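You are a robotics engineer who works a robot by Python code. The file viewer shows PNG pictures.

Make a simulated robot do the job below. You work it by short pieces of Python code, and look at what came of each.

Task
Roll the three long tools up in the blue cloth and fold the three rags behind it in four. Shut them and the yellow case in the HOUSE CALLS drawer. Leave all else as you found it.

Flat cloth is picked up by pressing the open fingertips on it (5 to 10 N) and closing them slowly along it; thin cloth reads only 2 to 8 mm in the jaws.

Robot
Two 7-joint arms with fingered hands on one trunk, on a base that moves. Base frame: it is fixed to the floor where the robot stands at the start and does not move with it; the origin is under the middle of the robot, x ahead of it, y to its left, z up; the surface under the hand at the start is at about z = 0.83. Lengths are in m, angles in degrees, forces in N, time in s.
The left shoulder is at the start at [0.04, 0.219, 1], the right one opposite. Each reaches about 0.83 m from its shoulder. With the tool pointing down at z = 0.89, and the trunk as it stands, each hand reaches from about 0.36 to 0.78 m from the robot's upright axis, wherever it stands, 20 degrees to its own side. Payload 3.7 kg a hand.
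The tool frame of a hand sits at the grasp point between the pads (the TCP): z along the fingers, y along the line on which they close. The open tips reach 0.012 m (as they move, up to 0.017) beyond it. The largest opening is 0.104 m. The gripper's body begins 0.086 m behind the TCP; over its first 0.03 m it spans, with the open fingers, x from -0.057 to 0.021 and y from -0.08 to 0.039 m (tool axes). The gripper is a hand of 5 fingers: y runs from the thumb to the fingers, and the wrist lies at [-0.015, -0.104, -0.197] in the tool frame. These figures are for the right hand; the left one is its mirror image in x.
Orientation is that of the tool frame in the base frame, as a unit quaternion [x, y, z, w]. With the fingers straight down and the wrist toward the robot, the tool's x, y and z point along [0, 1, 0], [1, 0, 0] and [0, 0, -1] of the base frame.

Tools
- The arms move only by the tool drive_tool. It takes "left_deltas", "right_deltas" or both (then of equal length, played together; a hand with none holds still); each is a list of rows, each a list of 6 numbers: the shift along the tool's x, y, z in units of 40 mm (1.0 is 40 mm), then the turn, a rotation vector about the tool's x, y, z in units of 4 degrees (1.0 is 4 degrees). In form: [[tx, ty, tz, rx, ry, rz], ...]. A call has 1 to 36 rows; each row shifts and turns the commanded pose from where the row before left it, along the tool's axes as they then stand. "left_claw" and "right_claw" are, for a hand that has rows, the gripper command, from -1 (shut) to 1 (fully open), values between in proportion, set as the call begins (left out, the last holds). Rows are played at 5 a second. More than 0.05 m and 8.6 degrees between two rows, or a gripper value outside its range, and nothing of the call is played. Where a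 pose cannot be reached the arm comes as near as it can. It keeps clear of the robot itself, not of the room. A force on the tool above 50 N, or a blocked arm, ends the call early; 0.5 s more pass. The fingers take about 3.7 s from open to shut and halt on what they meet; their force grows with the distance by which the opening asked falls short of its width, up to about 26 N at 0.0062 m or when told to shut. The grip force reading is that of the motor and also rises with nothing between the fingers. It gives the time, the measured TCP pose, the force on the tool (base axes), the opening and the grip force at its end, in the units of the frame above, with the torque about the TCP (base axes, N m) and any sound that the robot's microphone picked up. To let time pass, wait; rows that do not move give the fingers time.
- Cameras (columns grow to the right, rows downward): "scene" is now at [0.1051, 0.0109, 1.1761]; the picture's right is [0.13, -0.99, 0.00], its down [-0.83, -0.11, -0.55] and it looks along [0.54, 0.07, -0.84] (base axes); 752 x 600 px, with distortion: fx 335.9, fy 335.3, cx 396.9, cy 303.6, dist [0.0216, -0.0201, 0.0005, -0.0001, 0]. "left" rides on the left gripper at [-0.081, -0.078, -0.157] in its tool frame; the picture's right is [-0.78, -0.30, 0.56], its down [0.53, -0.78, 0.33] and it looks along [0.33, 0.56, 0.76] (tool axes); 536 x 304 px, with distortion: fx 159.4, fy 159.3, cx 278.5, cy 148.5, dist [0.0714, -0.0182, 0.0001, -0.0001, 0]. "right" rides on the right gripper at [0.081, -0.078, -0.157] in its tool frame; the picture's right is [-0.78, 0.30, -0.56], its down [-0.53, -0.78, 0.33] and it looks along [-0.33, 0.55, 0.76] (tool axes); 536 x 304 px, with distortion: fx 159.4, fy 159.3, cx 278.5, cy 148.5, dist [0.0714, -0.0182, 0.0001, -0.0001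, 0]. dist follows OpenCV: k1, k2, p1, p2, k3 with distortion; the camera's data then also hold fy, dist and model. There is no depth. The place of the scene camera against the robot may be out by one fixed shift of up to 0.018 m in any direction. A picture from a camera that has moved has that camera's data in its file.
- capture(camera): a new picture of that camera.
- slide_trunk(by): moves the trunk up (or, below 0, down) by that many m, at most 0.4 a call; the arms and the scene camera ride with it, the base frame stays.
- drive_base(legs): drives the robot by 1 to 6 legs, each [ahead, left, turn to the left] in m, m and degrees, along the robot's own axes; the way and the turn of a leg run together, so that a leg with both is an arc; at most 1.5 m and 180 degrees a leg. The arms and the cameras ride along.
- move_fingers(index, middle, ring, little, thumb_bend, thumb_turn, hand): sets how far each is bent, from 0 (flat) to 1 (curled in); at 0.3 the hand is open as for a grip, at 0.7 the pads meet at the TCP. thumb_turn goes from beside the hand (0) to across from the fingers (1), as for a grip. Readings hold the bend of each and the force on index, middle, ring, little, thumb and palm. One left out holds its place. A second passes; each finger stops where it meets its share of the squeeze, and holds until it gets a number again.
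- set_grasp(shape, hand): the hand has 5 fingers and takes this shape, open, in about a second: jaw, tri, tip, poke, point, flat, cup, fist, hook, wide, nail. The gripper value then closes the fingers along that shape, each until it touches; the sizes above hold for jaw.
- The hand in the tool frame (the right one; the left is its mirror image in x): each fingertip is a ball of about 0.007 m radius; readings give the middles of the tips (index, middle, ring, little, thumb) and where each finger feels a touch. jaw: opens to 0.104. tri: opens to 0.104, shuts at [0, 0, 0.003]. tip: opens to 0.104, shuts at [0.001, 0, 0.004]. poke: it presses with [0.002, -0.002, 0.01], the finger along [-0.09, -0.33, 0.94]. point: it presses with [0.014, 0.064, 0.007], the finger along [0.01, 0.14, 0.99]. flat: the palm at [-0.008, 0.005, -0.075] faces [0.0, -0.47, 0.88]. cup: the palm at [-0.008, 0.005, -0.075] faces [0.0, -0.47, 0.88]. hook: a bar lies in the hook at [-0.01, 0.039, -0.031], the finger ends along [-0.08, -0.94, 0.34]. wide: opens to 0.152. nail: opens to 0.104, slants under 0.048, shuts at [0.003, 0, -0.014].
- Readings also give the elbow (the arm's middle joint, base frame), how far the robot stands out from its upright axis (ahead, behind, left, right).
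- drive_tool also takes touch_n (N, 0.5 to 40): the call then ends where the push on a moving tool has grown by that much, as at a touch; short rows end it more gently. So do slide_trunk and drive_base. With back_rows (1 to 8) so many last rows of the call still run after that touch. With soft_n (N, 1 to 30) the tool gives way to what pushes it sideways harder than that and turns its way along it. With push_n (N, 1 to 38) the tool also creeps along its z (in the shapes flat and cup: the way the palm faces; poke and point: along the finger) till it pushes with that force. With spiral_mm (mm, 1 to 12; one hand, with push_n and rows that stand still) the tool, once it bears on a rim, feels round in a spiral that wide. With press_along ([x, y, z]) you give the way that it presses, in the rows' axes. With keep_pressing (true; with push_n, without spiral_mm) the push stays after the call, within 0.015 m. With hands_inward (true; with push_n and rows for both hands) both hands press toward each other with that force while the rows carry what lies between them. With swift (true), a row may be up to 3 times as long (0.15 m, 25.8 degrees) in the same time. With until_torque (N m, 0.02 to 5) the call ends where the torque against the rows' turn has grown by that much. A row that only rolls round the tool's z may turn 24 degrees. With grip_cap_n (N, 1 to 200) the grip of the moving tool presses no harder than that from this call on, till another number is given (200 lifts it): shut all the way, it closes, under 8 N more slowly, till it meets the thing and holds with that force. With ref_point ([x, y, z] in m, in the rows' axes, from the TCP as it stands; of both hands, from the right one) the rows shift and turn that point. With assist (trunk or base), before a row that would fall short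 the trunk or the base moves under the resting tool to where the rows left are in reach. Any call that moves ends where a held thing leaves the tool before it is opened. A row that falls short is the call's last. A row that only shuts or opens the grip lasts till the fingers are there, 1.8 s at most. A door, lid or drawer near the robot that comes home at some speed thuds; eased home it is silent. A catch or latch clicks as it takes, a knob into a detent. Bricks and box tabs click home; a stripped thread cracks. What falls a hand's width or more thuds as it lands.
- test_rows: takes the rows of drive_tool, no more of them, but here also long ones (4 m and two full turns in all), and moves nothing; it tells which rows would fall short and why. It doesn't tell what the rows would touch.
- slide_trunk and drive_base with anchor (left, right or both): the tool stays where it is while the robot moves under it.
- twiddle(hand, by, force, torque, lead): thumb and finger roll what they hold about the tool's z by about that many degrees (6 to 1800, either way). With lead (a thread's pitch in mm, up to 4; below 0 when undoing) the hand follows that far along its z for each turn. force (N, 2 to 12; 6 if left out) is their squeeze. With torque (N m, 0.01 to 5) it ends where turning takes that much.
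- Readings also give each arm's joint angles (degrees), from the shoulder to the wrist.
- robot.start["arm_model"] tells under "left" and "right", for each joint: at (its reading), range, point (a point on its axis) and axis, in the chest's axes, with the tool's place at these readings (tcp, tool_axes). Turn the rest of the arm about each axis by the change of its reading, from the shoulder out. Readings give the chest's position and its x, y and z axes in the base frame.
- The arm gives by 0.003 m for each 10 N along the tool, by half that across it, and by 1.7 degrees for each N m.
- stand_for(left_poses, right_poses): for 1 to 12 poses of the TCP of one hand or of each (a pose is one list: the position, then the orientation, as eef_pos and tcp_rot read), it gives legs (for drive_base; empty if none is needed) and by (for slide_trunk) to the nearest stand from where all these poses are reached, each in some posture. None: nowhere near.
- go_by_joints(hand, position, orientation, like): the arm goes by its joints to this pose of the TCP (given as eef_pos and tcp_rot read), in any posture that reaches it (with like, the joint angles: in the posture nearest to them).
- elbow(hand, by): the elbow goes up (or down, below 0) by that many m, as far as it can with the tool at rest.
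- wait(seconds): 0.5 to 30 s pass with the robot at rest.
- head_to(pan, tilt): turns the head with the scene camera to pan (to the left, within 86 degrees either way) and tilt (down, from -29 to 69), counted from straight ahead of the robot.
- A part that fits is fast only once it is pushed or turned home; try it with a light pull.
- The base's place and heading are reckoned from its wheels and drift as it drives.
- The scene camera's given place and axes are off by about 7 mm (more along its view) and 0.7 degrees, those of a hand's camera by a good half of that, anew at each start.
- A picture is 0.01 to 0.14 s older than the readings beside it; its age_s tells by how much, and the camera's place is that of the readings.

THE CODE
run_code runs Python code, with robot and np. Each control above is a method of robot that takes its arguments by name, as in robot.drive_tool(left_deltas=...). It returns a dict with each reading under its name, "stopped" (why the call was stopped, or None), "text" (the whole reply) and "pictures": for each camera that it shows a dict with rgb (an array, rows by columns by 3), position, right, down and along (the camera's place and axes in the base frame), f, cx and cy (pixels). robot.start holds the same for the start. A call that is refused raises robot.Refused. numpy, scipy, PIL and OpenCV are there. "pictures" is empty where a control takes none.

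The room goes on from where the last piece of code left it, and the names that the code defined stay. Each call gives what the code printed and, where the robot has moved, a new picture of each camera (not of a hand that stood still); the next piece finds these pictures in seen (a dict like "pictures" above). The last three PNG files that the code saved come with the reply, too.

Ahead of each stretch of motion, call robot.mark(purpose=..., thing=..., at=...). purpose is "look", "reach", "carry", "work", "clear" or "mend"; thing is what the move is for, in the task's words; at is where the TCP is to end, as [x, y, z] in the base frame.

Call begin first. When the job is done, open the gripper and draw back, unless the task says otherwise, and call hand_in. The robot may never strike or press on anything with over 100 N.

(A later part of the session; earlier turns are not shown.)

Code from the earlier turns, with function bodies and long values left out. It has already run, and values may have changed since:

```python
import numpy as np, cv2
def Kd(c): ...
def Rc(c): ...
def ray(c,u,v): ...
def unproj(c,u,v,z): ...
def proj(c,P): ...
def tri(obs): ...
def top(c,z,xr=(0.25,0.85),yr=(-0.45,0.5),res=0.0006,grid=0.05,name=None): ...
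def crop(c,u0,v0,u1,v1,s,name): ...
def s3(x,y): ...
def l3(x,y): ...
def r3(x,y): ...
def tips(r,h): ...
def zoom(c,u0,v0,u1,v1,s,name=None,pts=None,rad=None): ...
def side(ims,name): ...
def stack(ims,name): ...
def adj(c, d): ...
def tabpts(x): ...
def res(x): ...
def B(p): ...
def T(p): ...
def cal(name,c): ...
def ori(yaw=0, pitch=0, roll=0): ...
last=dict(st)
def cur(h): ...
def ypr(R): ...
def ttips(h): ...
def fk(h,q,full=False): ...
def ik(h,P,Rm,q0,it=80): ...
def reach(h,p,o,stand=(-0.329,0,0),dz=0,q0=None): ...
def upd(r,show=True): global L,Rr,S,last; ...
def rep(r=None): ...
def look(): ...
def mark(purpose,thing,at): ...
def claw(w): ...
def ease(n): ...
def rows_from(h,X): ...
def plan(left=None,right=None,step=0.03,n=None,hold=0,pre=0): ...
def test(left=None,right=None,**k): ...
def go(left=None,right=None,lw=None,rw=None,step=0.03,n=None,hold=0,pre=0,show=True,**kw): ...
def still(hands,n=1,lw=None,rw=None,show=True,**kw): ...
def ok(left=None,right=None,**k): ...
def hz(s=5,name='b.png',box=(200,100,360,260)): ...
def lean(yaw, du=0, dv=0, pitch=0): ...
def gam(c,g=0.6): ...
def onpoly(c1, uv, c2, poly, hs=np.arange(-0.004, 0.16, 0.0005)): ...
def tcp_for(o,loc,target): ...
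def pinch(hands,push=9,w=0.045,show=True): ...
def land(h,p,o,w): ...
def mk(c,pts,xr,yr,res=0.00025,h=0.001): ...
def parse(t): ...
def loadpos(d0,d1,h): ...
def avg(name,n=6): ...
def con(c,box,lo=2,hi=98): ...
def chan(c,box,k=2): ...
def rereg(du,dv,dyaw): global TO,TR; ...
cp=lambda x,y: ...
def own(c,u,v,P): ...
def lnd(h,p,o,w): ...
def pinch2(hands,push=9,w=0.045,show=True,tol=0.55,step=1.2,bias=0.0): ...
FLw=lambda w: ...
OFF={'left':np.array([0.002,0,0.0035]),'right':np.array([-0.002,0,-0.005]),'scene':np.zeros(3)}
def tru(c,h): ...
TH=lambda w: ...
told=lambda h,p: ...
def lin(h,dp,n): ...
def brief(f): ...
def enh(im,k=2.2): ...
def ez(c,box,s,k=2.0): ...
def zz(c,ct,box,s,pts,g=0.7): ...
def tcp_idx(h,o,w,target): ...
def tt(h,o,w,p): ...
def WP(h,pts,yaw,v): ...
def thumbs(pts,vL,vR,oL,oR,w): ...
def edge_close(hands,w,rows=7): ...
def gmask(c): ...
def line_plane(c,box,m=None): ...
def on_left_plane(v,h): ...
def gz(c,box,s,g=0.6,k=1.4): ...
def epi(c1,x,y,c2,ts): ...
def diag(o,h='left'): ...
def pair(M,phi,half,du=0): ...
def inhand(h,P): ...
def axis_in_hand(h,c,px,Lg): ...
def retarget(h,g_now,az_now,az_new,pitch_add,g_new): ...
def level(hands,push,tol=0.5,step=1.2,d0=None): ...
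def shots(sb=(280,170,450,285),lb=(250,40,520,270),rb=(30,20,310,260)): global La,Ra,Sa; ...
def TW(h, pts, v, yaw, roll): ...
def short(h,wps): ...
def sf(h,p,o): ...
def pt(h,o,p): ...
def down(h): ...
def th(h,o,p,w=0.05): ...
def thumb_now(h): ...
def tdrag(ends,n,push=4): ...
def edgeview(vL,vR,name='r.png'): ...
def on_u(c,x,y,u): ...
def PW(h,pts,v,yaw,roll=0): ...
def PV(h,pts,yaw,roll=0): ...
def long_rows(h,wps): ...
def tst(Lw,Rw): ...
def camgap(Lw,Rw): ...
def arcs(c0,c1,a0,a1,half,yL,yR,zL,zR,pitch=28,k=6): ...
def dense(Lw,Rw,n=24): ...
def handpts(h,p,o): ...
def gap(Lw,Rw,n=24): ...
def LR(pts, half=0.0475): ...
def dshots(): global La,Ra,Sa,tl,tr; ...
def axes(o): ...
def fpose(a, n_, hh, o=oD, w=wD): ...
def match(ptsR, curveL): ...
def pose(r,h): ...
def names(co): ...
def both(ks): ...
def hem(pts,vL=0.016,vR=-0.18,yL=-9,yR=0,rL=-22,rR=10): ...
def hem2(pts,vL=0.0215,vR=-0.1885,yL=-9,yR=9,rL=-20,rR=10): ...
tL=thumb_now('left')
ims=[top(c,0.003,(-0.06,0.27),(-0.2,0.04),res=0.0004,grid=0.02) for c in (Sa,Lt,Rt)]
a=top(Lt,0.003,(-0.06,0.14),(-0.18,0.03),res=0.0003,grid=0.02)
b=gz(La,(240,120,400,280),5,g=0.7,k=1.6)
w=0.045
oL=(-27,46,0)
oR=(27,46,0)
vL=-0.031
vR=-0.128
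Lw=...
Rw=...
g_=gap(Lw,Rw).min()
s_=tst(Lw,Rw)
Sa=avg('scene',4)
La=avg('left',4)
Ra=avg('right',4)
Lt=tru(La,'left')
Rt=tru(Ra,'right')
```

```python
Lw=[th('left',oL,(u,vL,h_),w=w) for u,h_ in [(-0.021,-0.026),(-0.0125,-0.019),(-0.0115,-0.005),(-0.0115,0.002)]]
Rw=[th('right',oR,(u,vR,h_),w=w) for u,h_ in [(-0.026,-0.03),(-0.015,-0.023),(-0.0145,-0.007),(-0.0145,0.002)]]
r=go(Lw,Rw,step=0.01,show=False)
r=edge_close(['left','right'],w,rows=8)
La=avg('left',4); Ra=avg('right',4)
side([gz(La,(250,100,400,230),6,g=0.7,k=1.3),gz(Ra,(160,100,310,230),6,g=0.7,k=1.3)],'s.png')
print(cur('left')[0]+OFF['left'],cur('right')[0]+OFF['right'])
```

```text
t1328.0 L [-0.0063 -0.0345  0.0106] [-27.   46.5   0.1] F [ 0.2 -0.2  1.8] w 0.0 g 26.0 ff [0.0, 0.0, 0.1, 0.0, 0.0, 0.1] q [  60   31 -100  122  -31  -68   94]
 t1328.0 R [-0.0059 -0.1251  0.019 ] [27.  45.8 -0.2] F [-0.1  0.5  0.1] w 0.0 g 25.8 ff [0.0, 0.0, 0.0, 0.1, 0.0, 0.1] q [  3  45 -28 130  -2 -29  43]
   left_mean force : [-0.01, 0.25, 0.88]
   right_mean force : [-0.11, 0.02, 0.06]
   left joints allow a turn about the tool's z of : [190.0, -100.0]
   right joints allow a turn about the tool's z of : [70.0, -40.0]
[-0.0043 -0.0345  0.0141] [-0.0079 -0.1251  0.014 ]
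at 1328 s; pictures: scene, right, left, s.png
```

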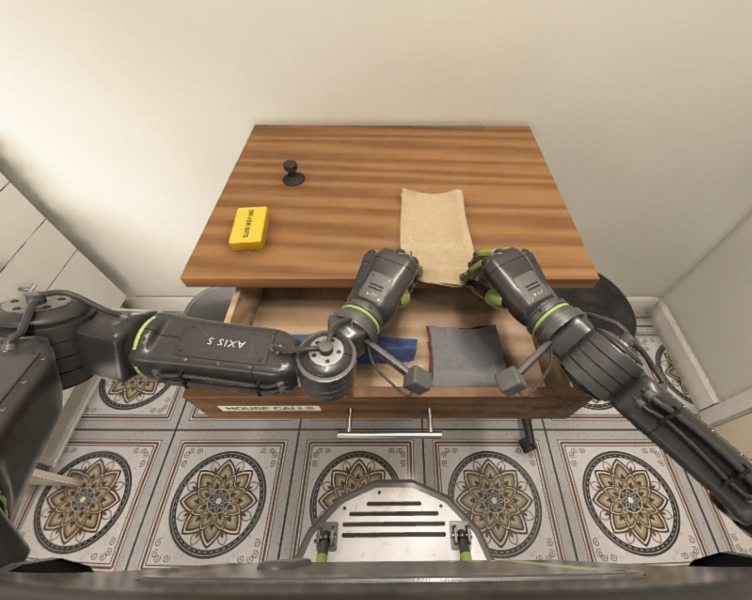

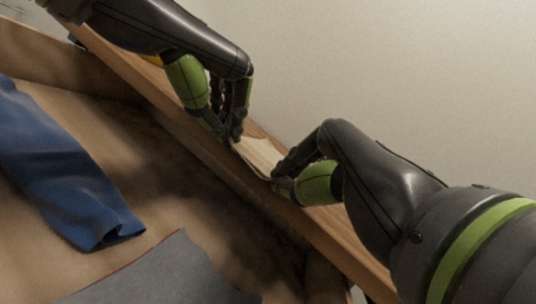

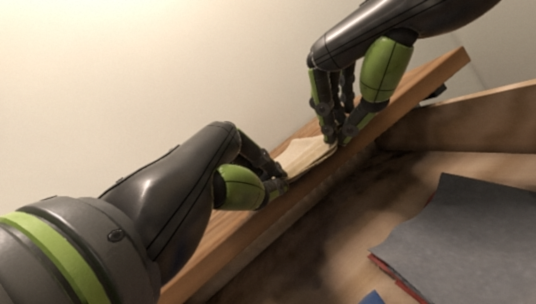

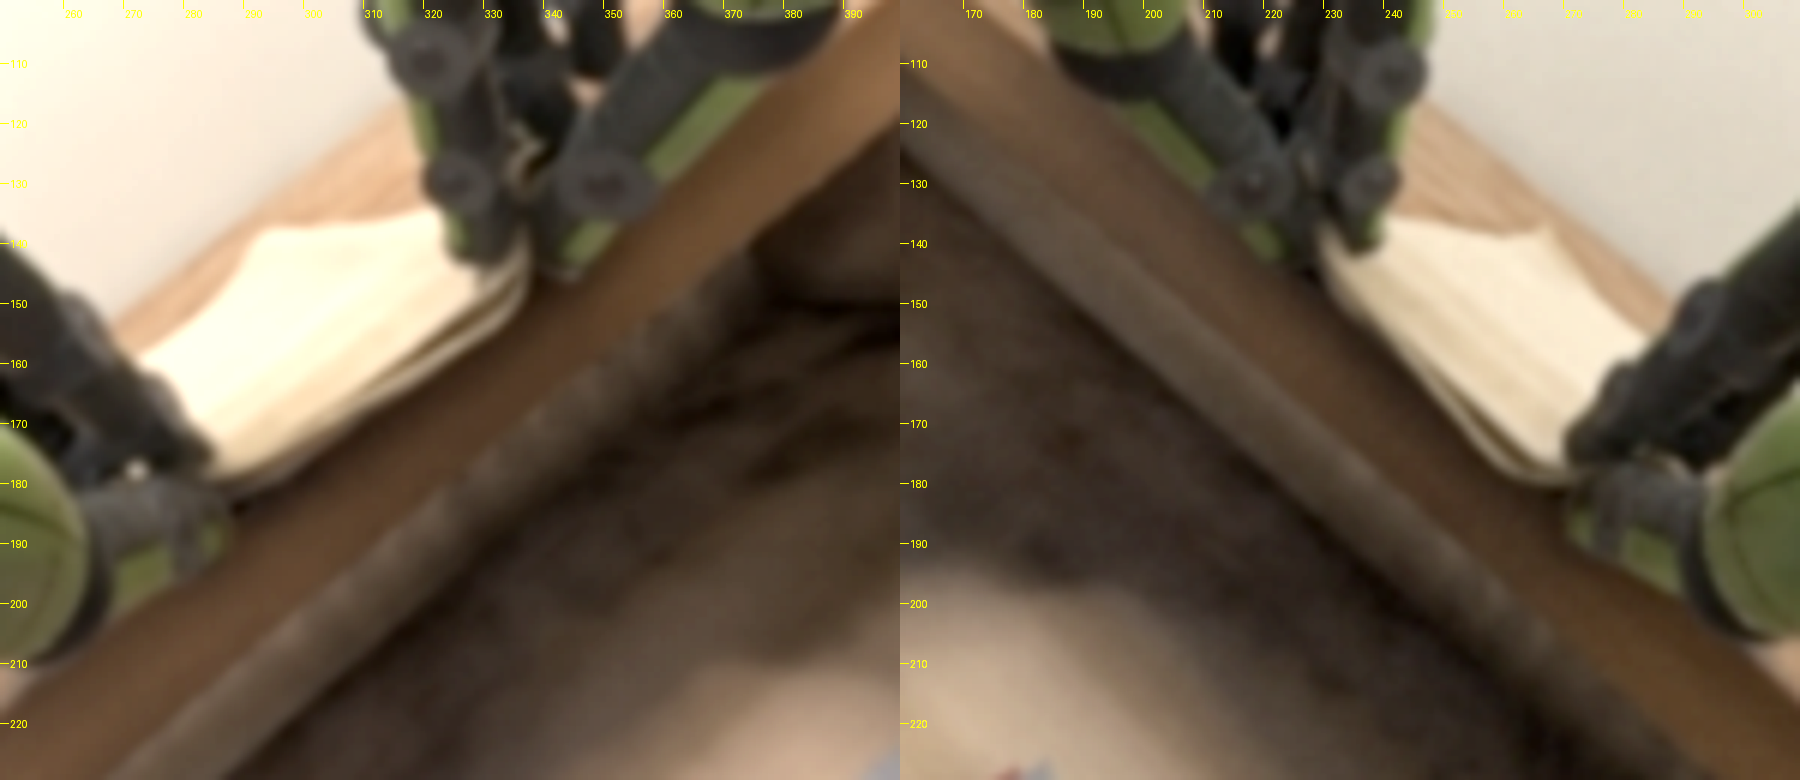

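```python
vc=-0.128
Lw,Rw=LR([(-0.005,-0.08,0.035,43,27,0),(0.004,-0.088,0.085,36,27,1),(0.002,-0.104,0.16,24,27,3),(-0.015,-0.12,0.22,16,27,5),(-0.038,vc,0.255,12,27,6)],half=0.0445)
g_=gap(Lw,Rw).min(); s_=tst(Lw,Rw); print(g_,s_)
mark('carry','beige rag',(-0.072,-0.082,-0.068))
if s_=='ok': r=go(Lw,Rw,step=0.022,hold=1)
print(T(np.array(last['right_elbow'])),T(np.array(last['left_elbow'])))
Sa=avg('scene',4); La=avg('left',4); Ra=avg('right',4); Lt=tru(La,'left'); Rt=tru(Ra,'right')
side([gz(Sa,(410,270,530,400),6,g=0.8,k=1.3),gz(La,(325,185,445,304),5,g=0.7,k=1.3),gz(Ra,(110,185,230,304),4,g=0.7,k=1.3)],'s.png')
```

```text
0.027 ok
 t1334.9 L [-0.0408 -0.0843  0.2512] [-26.9  12.1  -6.2] F [ 0.3 -3.1  0. ] w 0.0 g 26.3 ff [0.0, 0.1, 0.0, 0.0, 0.0, 0.0] q [102  16 -70 111  65 -86  71]
 t1334.9 R [-0.0376 -0.1727  0.2604] [27.4 12.2  5.8] F [-0.2  3.4 -0.6] w 0.0 g 26.1 ff [0.0, 0.1, 0.0, 0.0, 0.0, 0.0] q [ 74  51 -30 123  80 -94  37]
   left joints allow a turn about the tool's z of : [180.0, -130.0]
   right joints allow a turn about the tool's z of : [170.0, -190.0]
[-0.2215 -0.4578  0.2191] [-0.1238  0.2881  0.3269]
at 1335 s; pictures: scene, right, left, s.png
```

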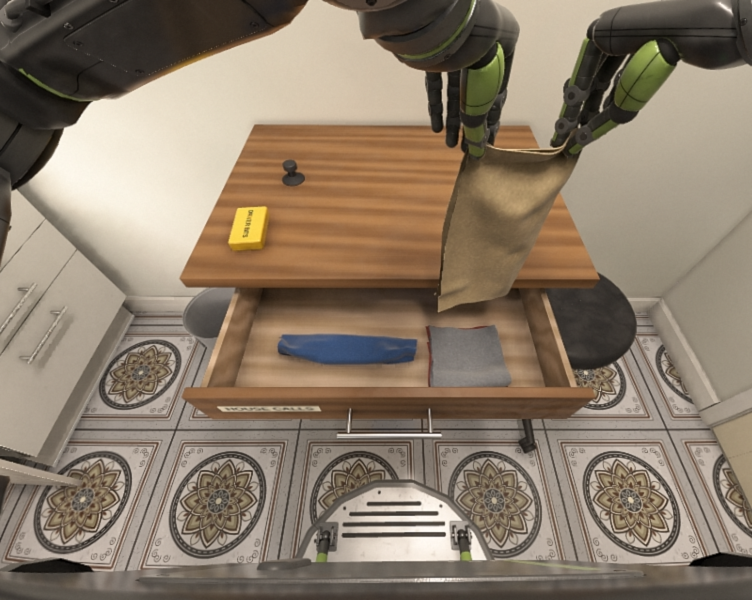

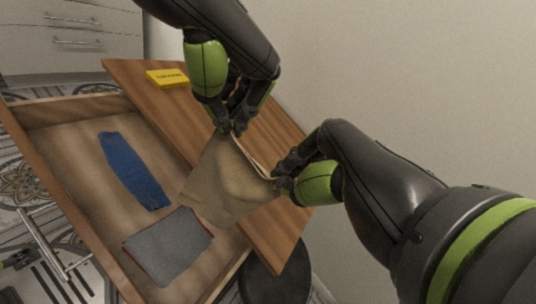

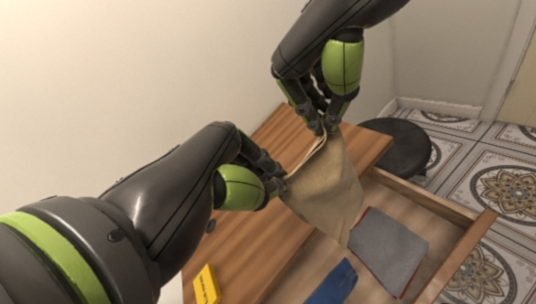

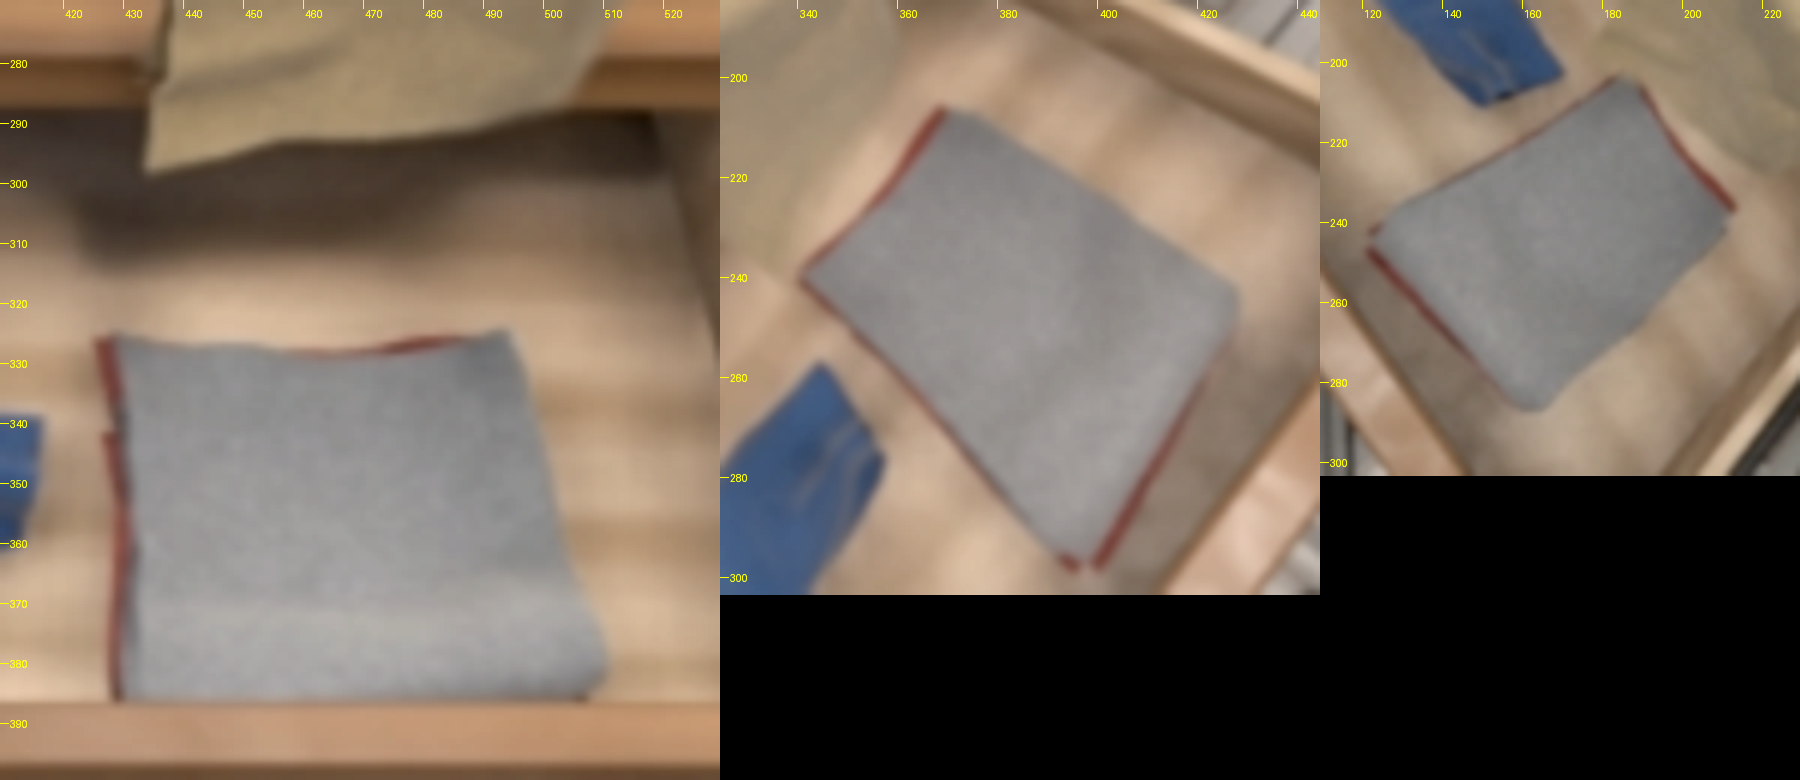

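```python
Sa=avg('scene',4); La=avg('left',4); Ra=avg('right',4); Lt=tru(La,'left'); Rt=tru(Ra,'right')
print('near right loop',tri([(Sa,510.5,380),(Lt,428,245),(Rt,163,287)]))
print('far right',tri([(Sa,494,324.5),(Lt,372,206),(Rt,211.5,241)]))
print('far left',tri([(Sa,429,325),(Lt,341,239),(Rt,186,203)]))
side([gz(Sa,(400,130,600,400),3,g=0.8,k=1.3),gz(La,(270,110,445,304),3,g=0.7,k=1.3),gz(Ra,(110,110,300,304),3,g=0.7,k=1.3)],'s.png')
hf=0.0425
Lw,Rw=LR([(-0.045,vc,0.225,12,27,7),(-0.038,vc,0.19,12,27,7),(-0.031,vc,0.165,12,27,7)],half=hf)
Lw2,Rw2=LR([(-0.032,vc,0.15,12,27,7),(-0.047,vc,0.135,10,27,8),(-0.097,vc,0.088,2,30,11),(-0.146,vc,0.042,-6,33,13)],half=hf)
print(gap(Lw+Lw2,Rw+Rw2),tst(Lw+Lw2,Rw+Rw2))
```

```text
near right loop (array([-0.1513, -0.1845, -0.0622]), [0.0015, 0.0023, 0.0009])
far right (array([-0.0408, -0.1864, -0.0799]), [0.0024, 0.0018, 0.0039])
far left (array([-0.0301, -0.07  , -0.0959]), [0.0002, 0.0024, 0.0024])
[0.027 0.027 0.027 0.027 0.027 0.027 0.027 0.027 0.027 0.027 0.028 0.028 0.03  0.029 0.027 0.026 0.024 0.022 0.021 0.019 0.017 0.015 0.014 0.014] ok
at 1337 s; pictures: scene, s.png
```

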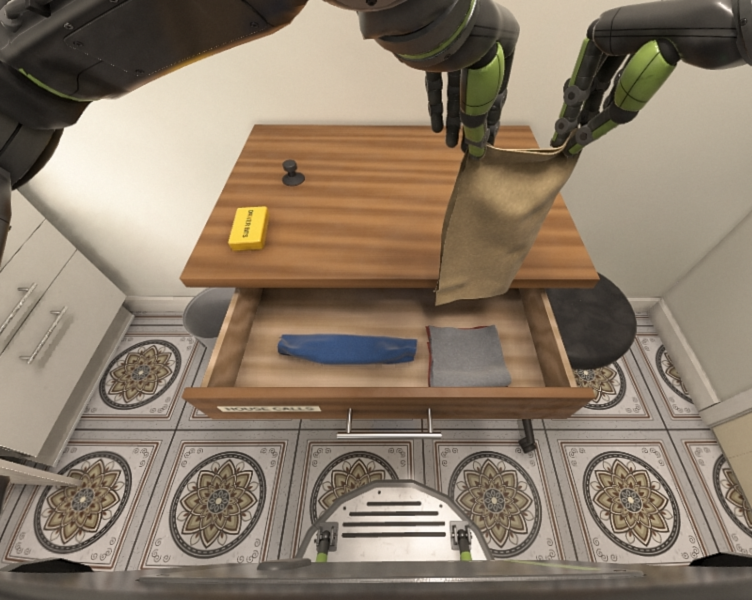

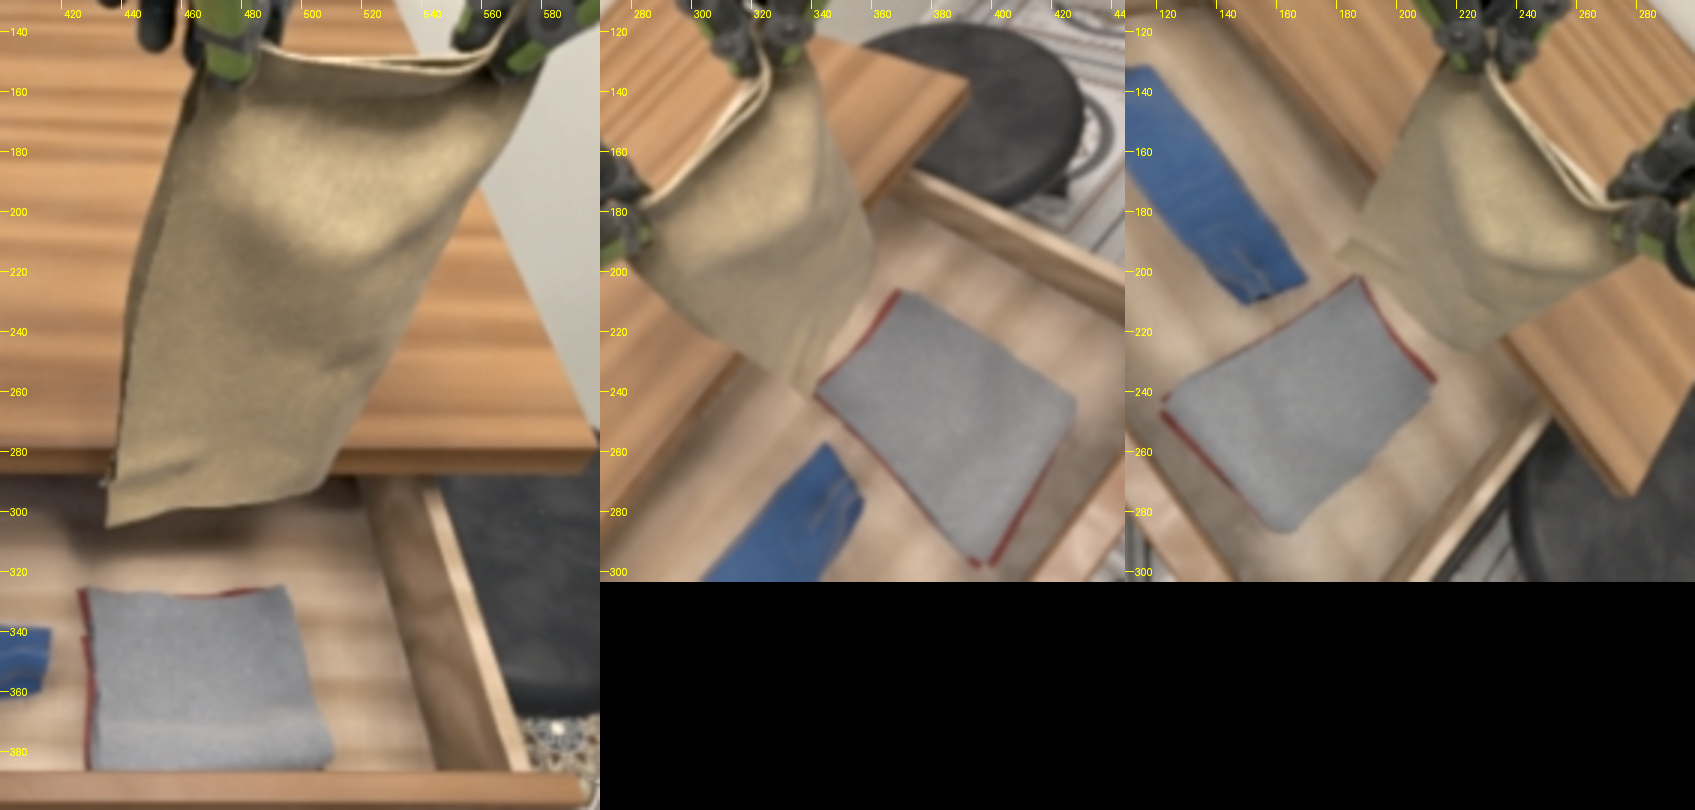

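```python
vc=-0.127
Lw,Rw=LR([(-0.075,vc,0.245,7,28,9),(-0.125,vc,0.215,-1,31,12),(-0.15,vc,0.195,-5,33,13)],half=hf)
Lw2,Rw2=LR([(-0.148,vc,0.176,-5,33,13),(-0.128,vc,0.152,-2,32,12),(-0.085,vc,0.10,5,29,10),(-0.042,vc,0.047,12,27,8)],half=hf)
Lw3,Rw3=LR([(-0.058,vc,0.015,12,27,8),(-0.09,vc,-0.018,9,28,9),(-0.113,vc,-0.042,5,29,10),(-0.12,vc,-0.055,4,29,10)],half=hf)
print(gap(Lw+Lw2+Lw3,Rw+Rw2+Rw3))
print(tst(Lw,Rw)); print(tst(Lw+Lw2,Rw+Rw2)); print(tst(Lw+Lw2+Lw3,Rw+Rw2+Rw3))
```

```text
[0.027 0.028 0.029 0.027 0.024 0.021 0.016 0.015 0.015 0.018 0.021 0.024 0.026 0.029 0.031 0.032 0.032 0.032 0.032 0.031 0.029 0.027 0.026 0.026]
ok
ok
ok
at 1337 s; pictures: scene
```

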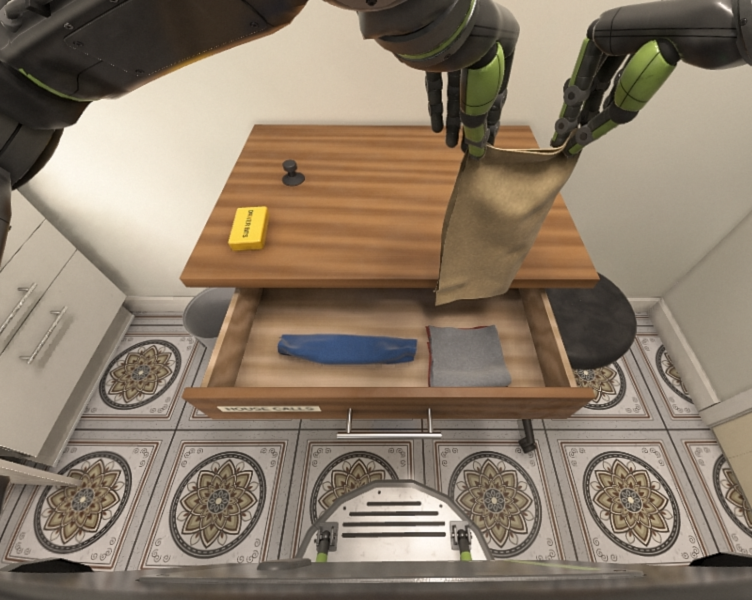

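```python
Lw,Rw=LR([(-0.075,vc,0.243,7,28,9),(-0.125,vc,0.215,-1,31,12),(-0.148,vc,0.197,-5,33,13)],half=hf)
r=go(Lw,Rw,step=0.011,hold=3)
Sa=avg('scene',3); La=avg('left',3); Ra=avg('right',3); Lt=tru(La,'left'); Rt=tru(Ra,'right')
side([gz(Sa,(400,200,640,440),3,g=0.8,k=1.3),gz(La,(230,100,400,280),3,g=0.7,k=1.3),gz(Ra,(160,100,330,280),3,g=0.7,k=1.3)],'s.png')
```

```text
t1340.9 L [-0.1492 -0.0841  0.1933] [-32.7  -5.3 -13. ] F [-0.1 -1.2  0.1] w 0.0 g 26.0 ff [0.0, 0.0, 0.0, 0.0, 0.0, 0.0] q [ 96  15 -68 120  80 -87  76]
 t1340.9 R [-0.145  -0.1693  0.2013] [32.6 -5.2 13.3] F [ 0.3  1.4 -0.5] w 0.0 g 26.8 ff [0.0, 0.0, 0.0, 0.0, 0.1, 0.0] q [ 68  56 -27 132  99 -98  43]
   left_mean force : [-0.35, -1.19, 0.09]
   right_mean force : [0.39, 1.27, -0.48]
   left joints allow a turn about the tool's z of : [210.0, -130.0]
   right joints allow a turn about the tool's z of : [170.0, -200.0]
at 1341 s; pictures: scene, right, left, s.png
```

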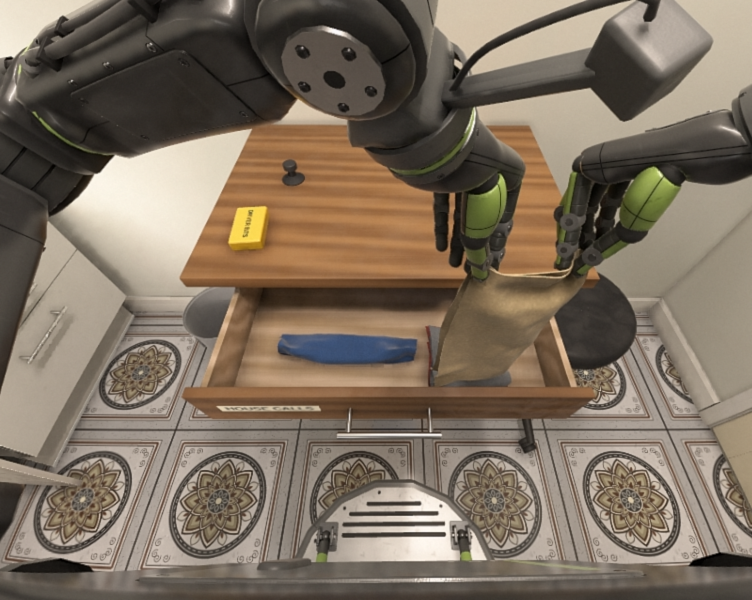

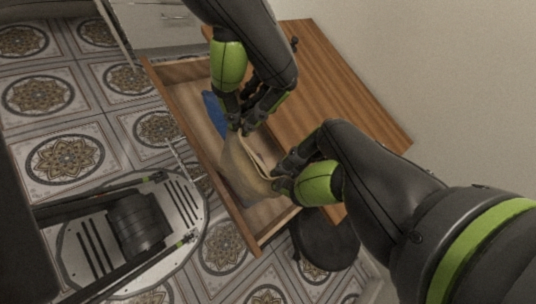

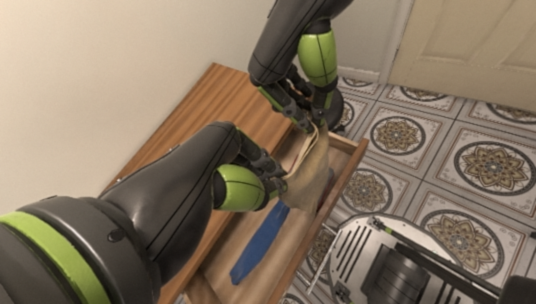

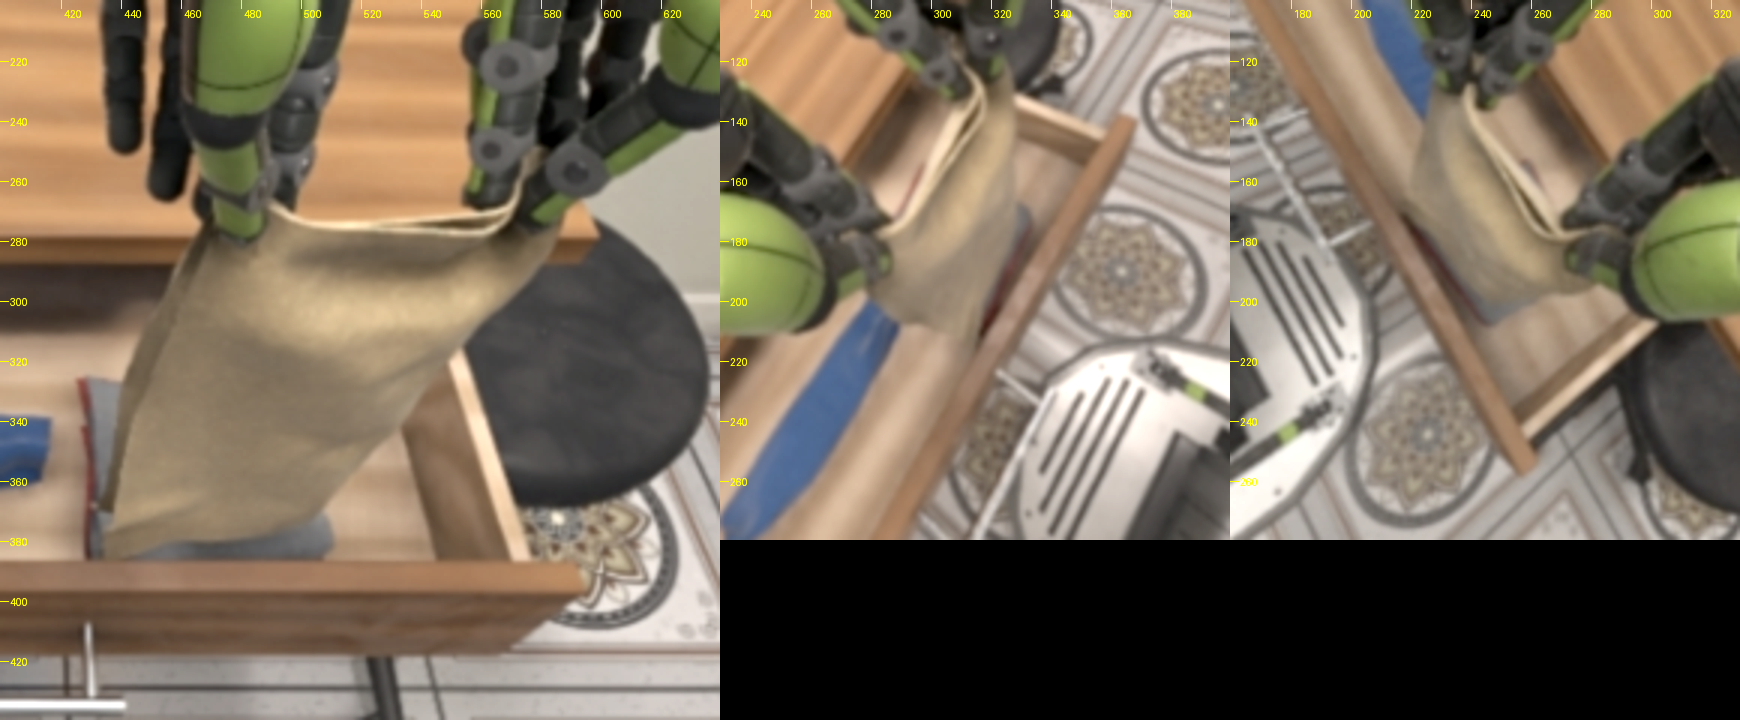

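```python
vc=-0.132
mark('work','beige rag',(-0.12,-0.087,-0.055))
Lw2,Rw2=LR([(-0.147,vc,0.178,-5,33,13),(-0.128,vc,0.153,-2,32,12),(-0.087,-0.131,0.102,5,29,10),(-0.046,-0.13,0.05,12,27,8)],half=0.042)
r=go(Lw2,Rw2,step=0.014)
dshots()
```

```text
t1344.8 L [-0.0478 -0.0878  0.0465] [-27.   11.8  -7.9] F [-0.6  0.7 -0.1] w 0.0 g 25.6 ff [0.1, 0.0, 0.0, 0.0, 0.0, 0.1] q [ 79  19 -88 120  34 -75  82]
 t1344.8 R [-0.0437 -0.1721  0.0551] [27.1 12.   8. ] F [ 0.1 -0.6 -0.4] w 0.0 g 25.7 ff [0.0, 0.0, 0.0, 0.0, 0.1, 0.0] q [ 33  61 -32 133  56 -64  34]
   left joints allow a turn about the tool's z of : [50.0, -100.0]
   right joints allow a turn about the tool's z of : [120.0, -210.0]
at 1345 s; pictures: scene, right, left, r.png, s.png
```

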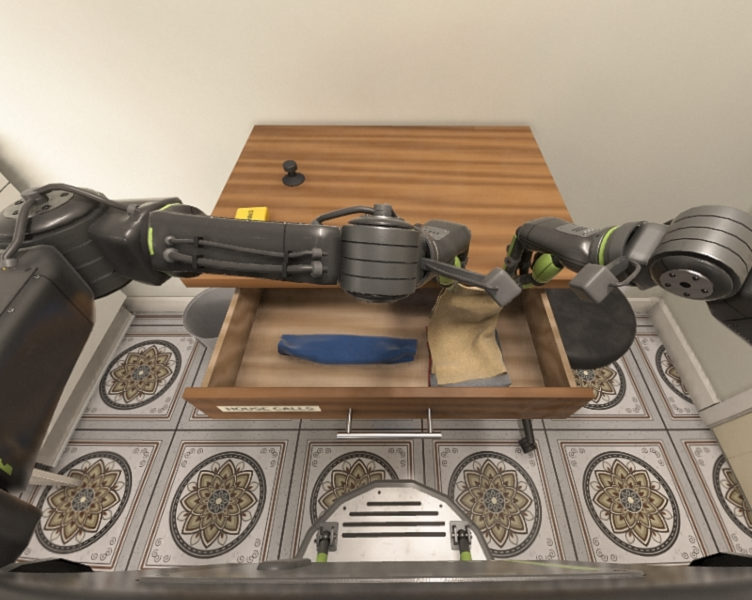

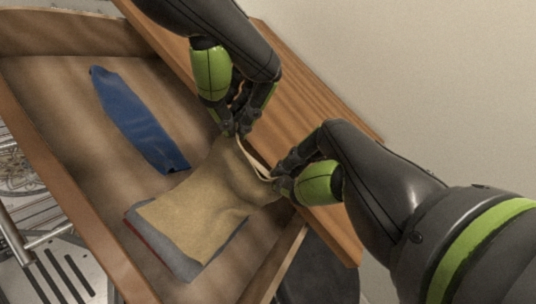

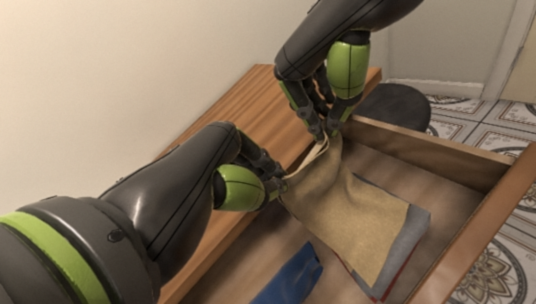

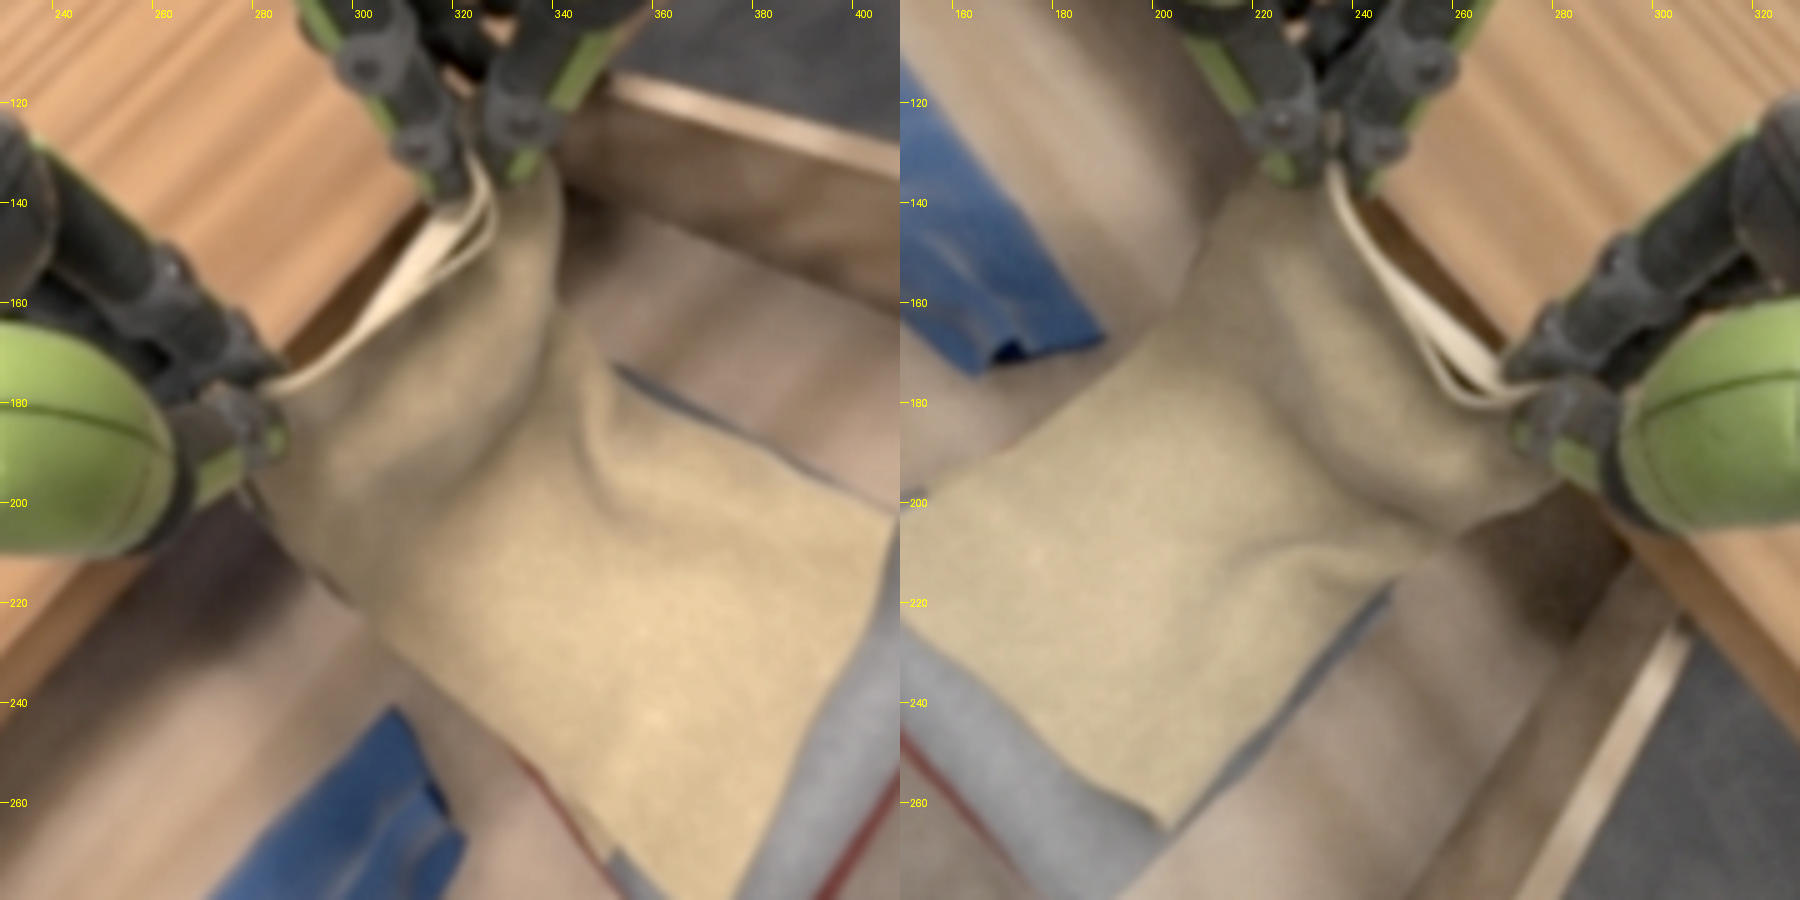

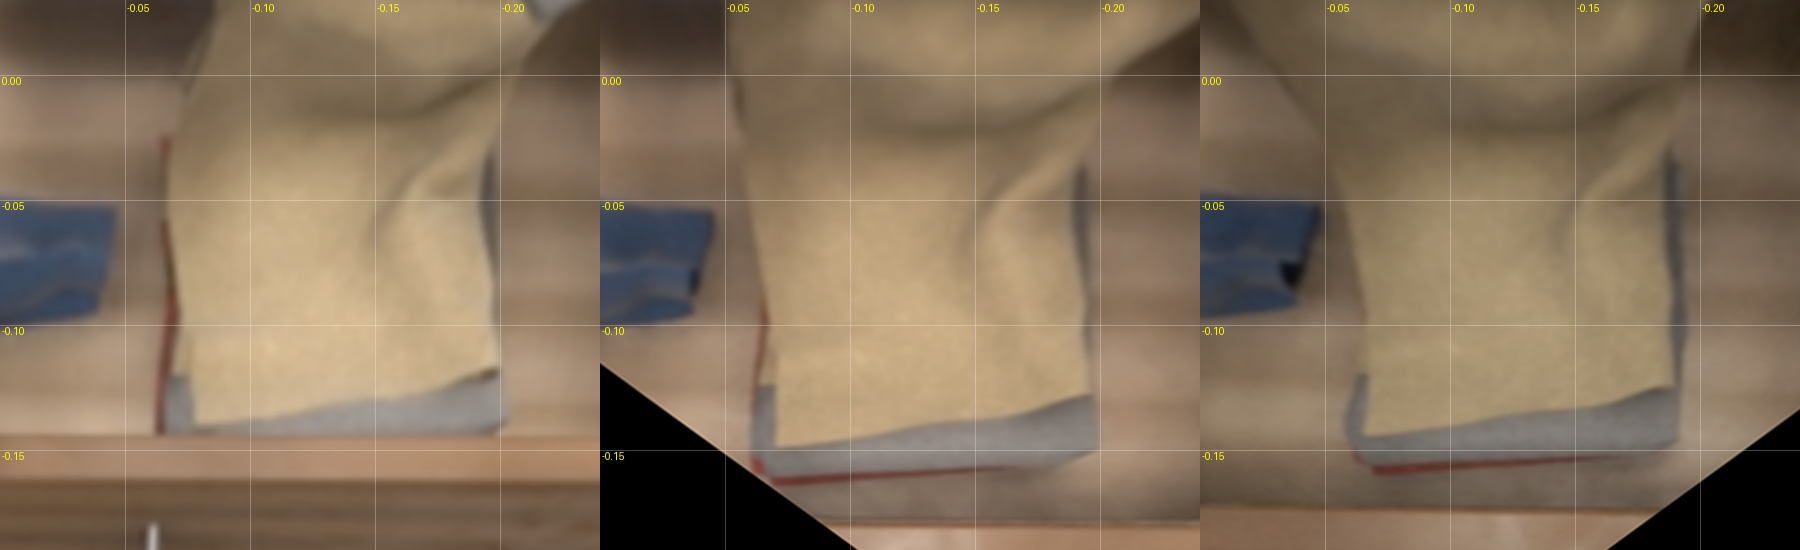

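```python
vc=-0.129
Lw3,Rw3=LR([(-0.042,vc,0.033,13,27,8),(-0.058,vc,0.01,12,27,8),(-0.086,vc,-0.016,9,28,9),(-0.104,vc,-0.036,5,29,10),(-0.109,vc,-0.047,4,29,10)],half=0.042)
Lw3[-1]=(Lw3[-1][0]+np.array([0,0,-0.004]),Lw3[-1][1]); Rw3[-1]=(Rw3[-1][0]+np.array([0,0,0.003]),Rw3[-1][1])
print(tst(Lw3,Rw3))
r=go(Lw3,Rw3,step=0.012)
dshots()
print(T(np.array(last['right_elbow'])))
```

```text
ok
 t1351.4 L [-0.1105 -0.0873 -0.0548] [-28.9   4.7 -10.2] F [-0.4  0.6  0.5] w 0.0 g 26.1 ff [0.0, 0.0, 0.1, 0.0, 0.0, 0.0] q [ 68  19 -97 121  25 -71  86]
 t1351.4 R [-0.1065 -0.1704 -0.0398] [29.   4.3 10. ] F [ 0.6 -0.3 -0.7] w 0.0 g 26.3 ff [0.0, 0.2, 0.0, 0.0, 0.0, 0.1] q [ 18  64 -36 136  49 -56  34]
   left joints allow a turn about the tool's z of : [170.0, -100.0]
   right joints allow a turn about the tool's z of : [60.0, -220.0]
[-0.3673 -0.4997  0.1229]
at 1352 s; pictures: scene, right, left, r.png, s.png
```

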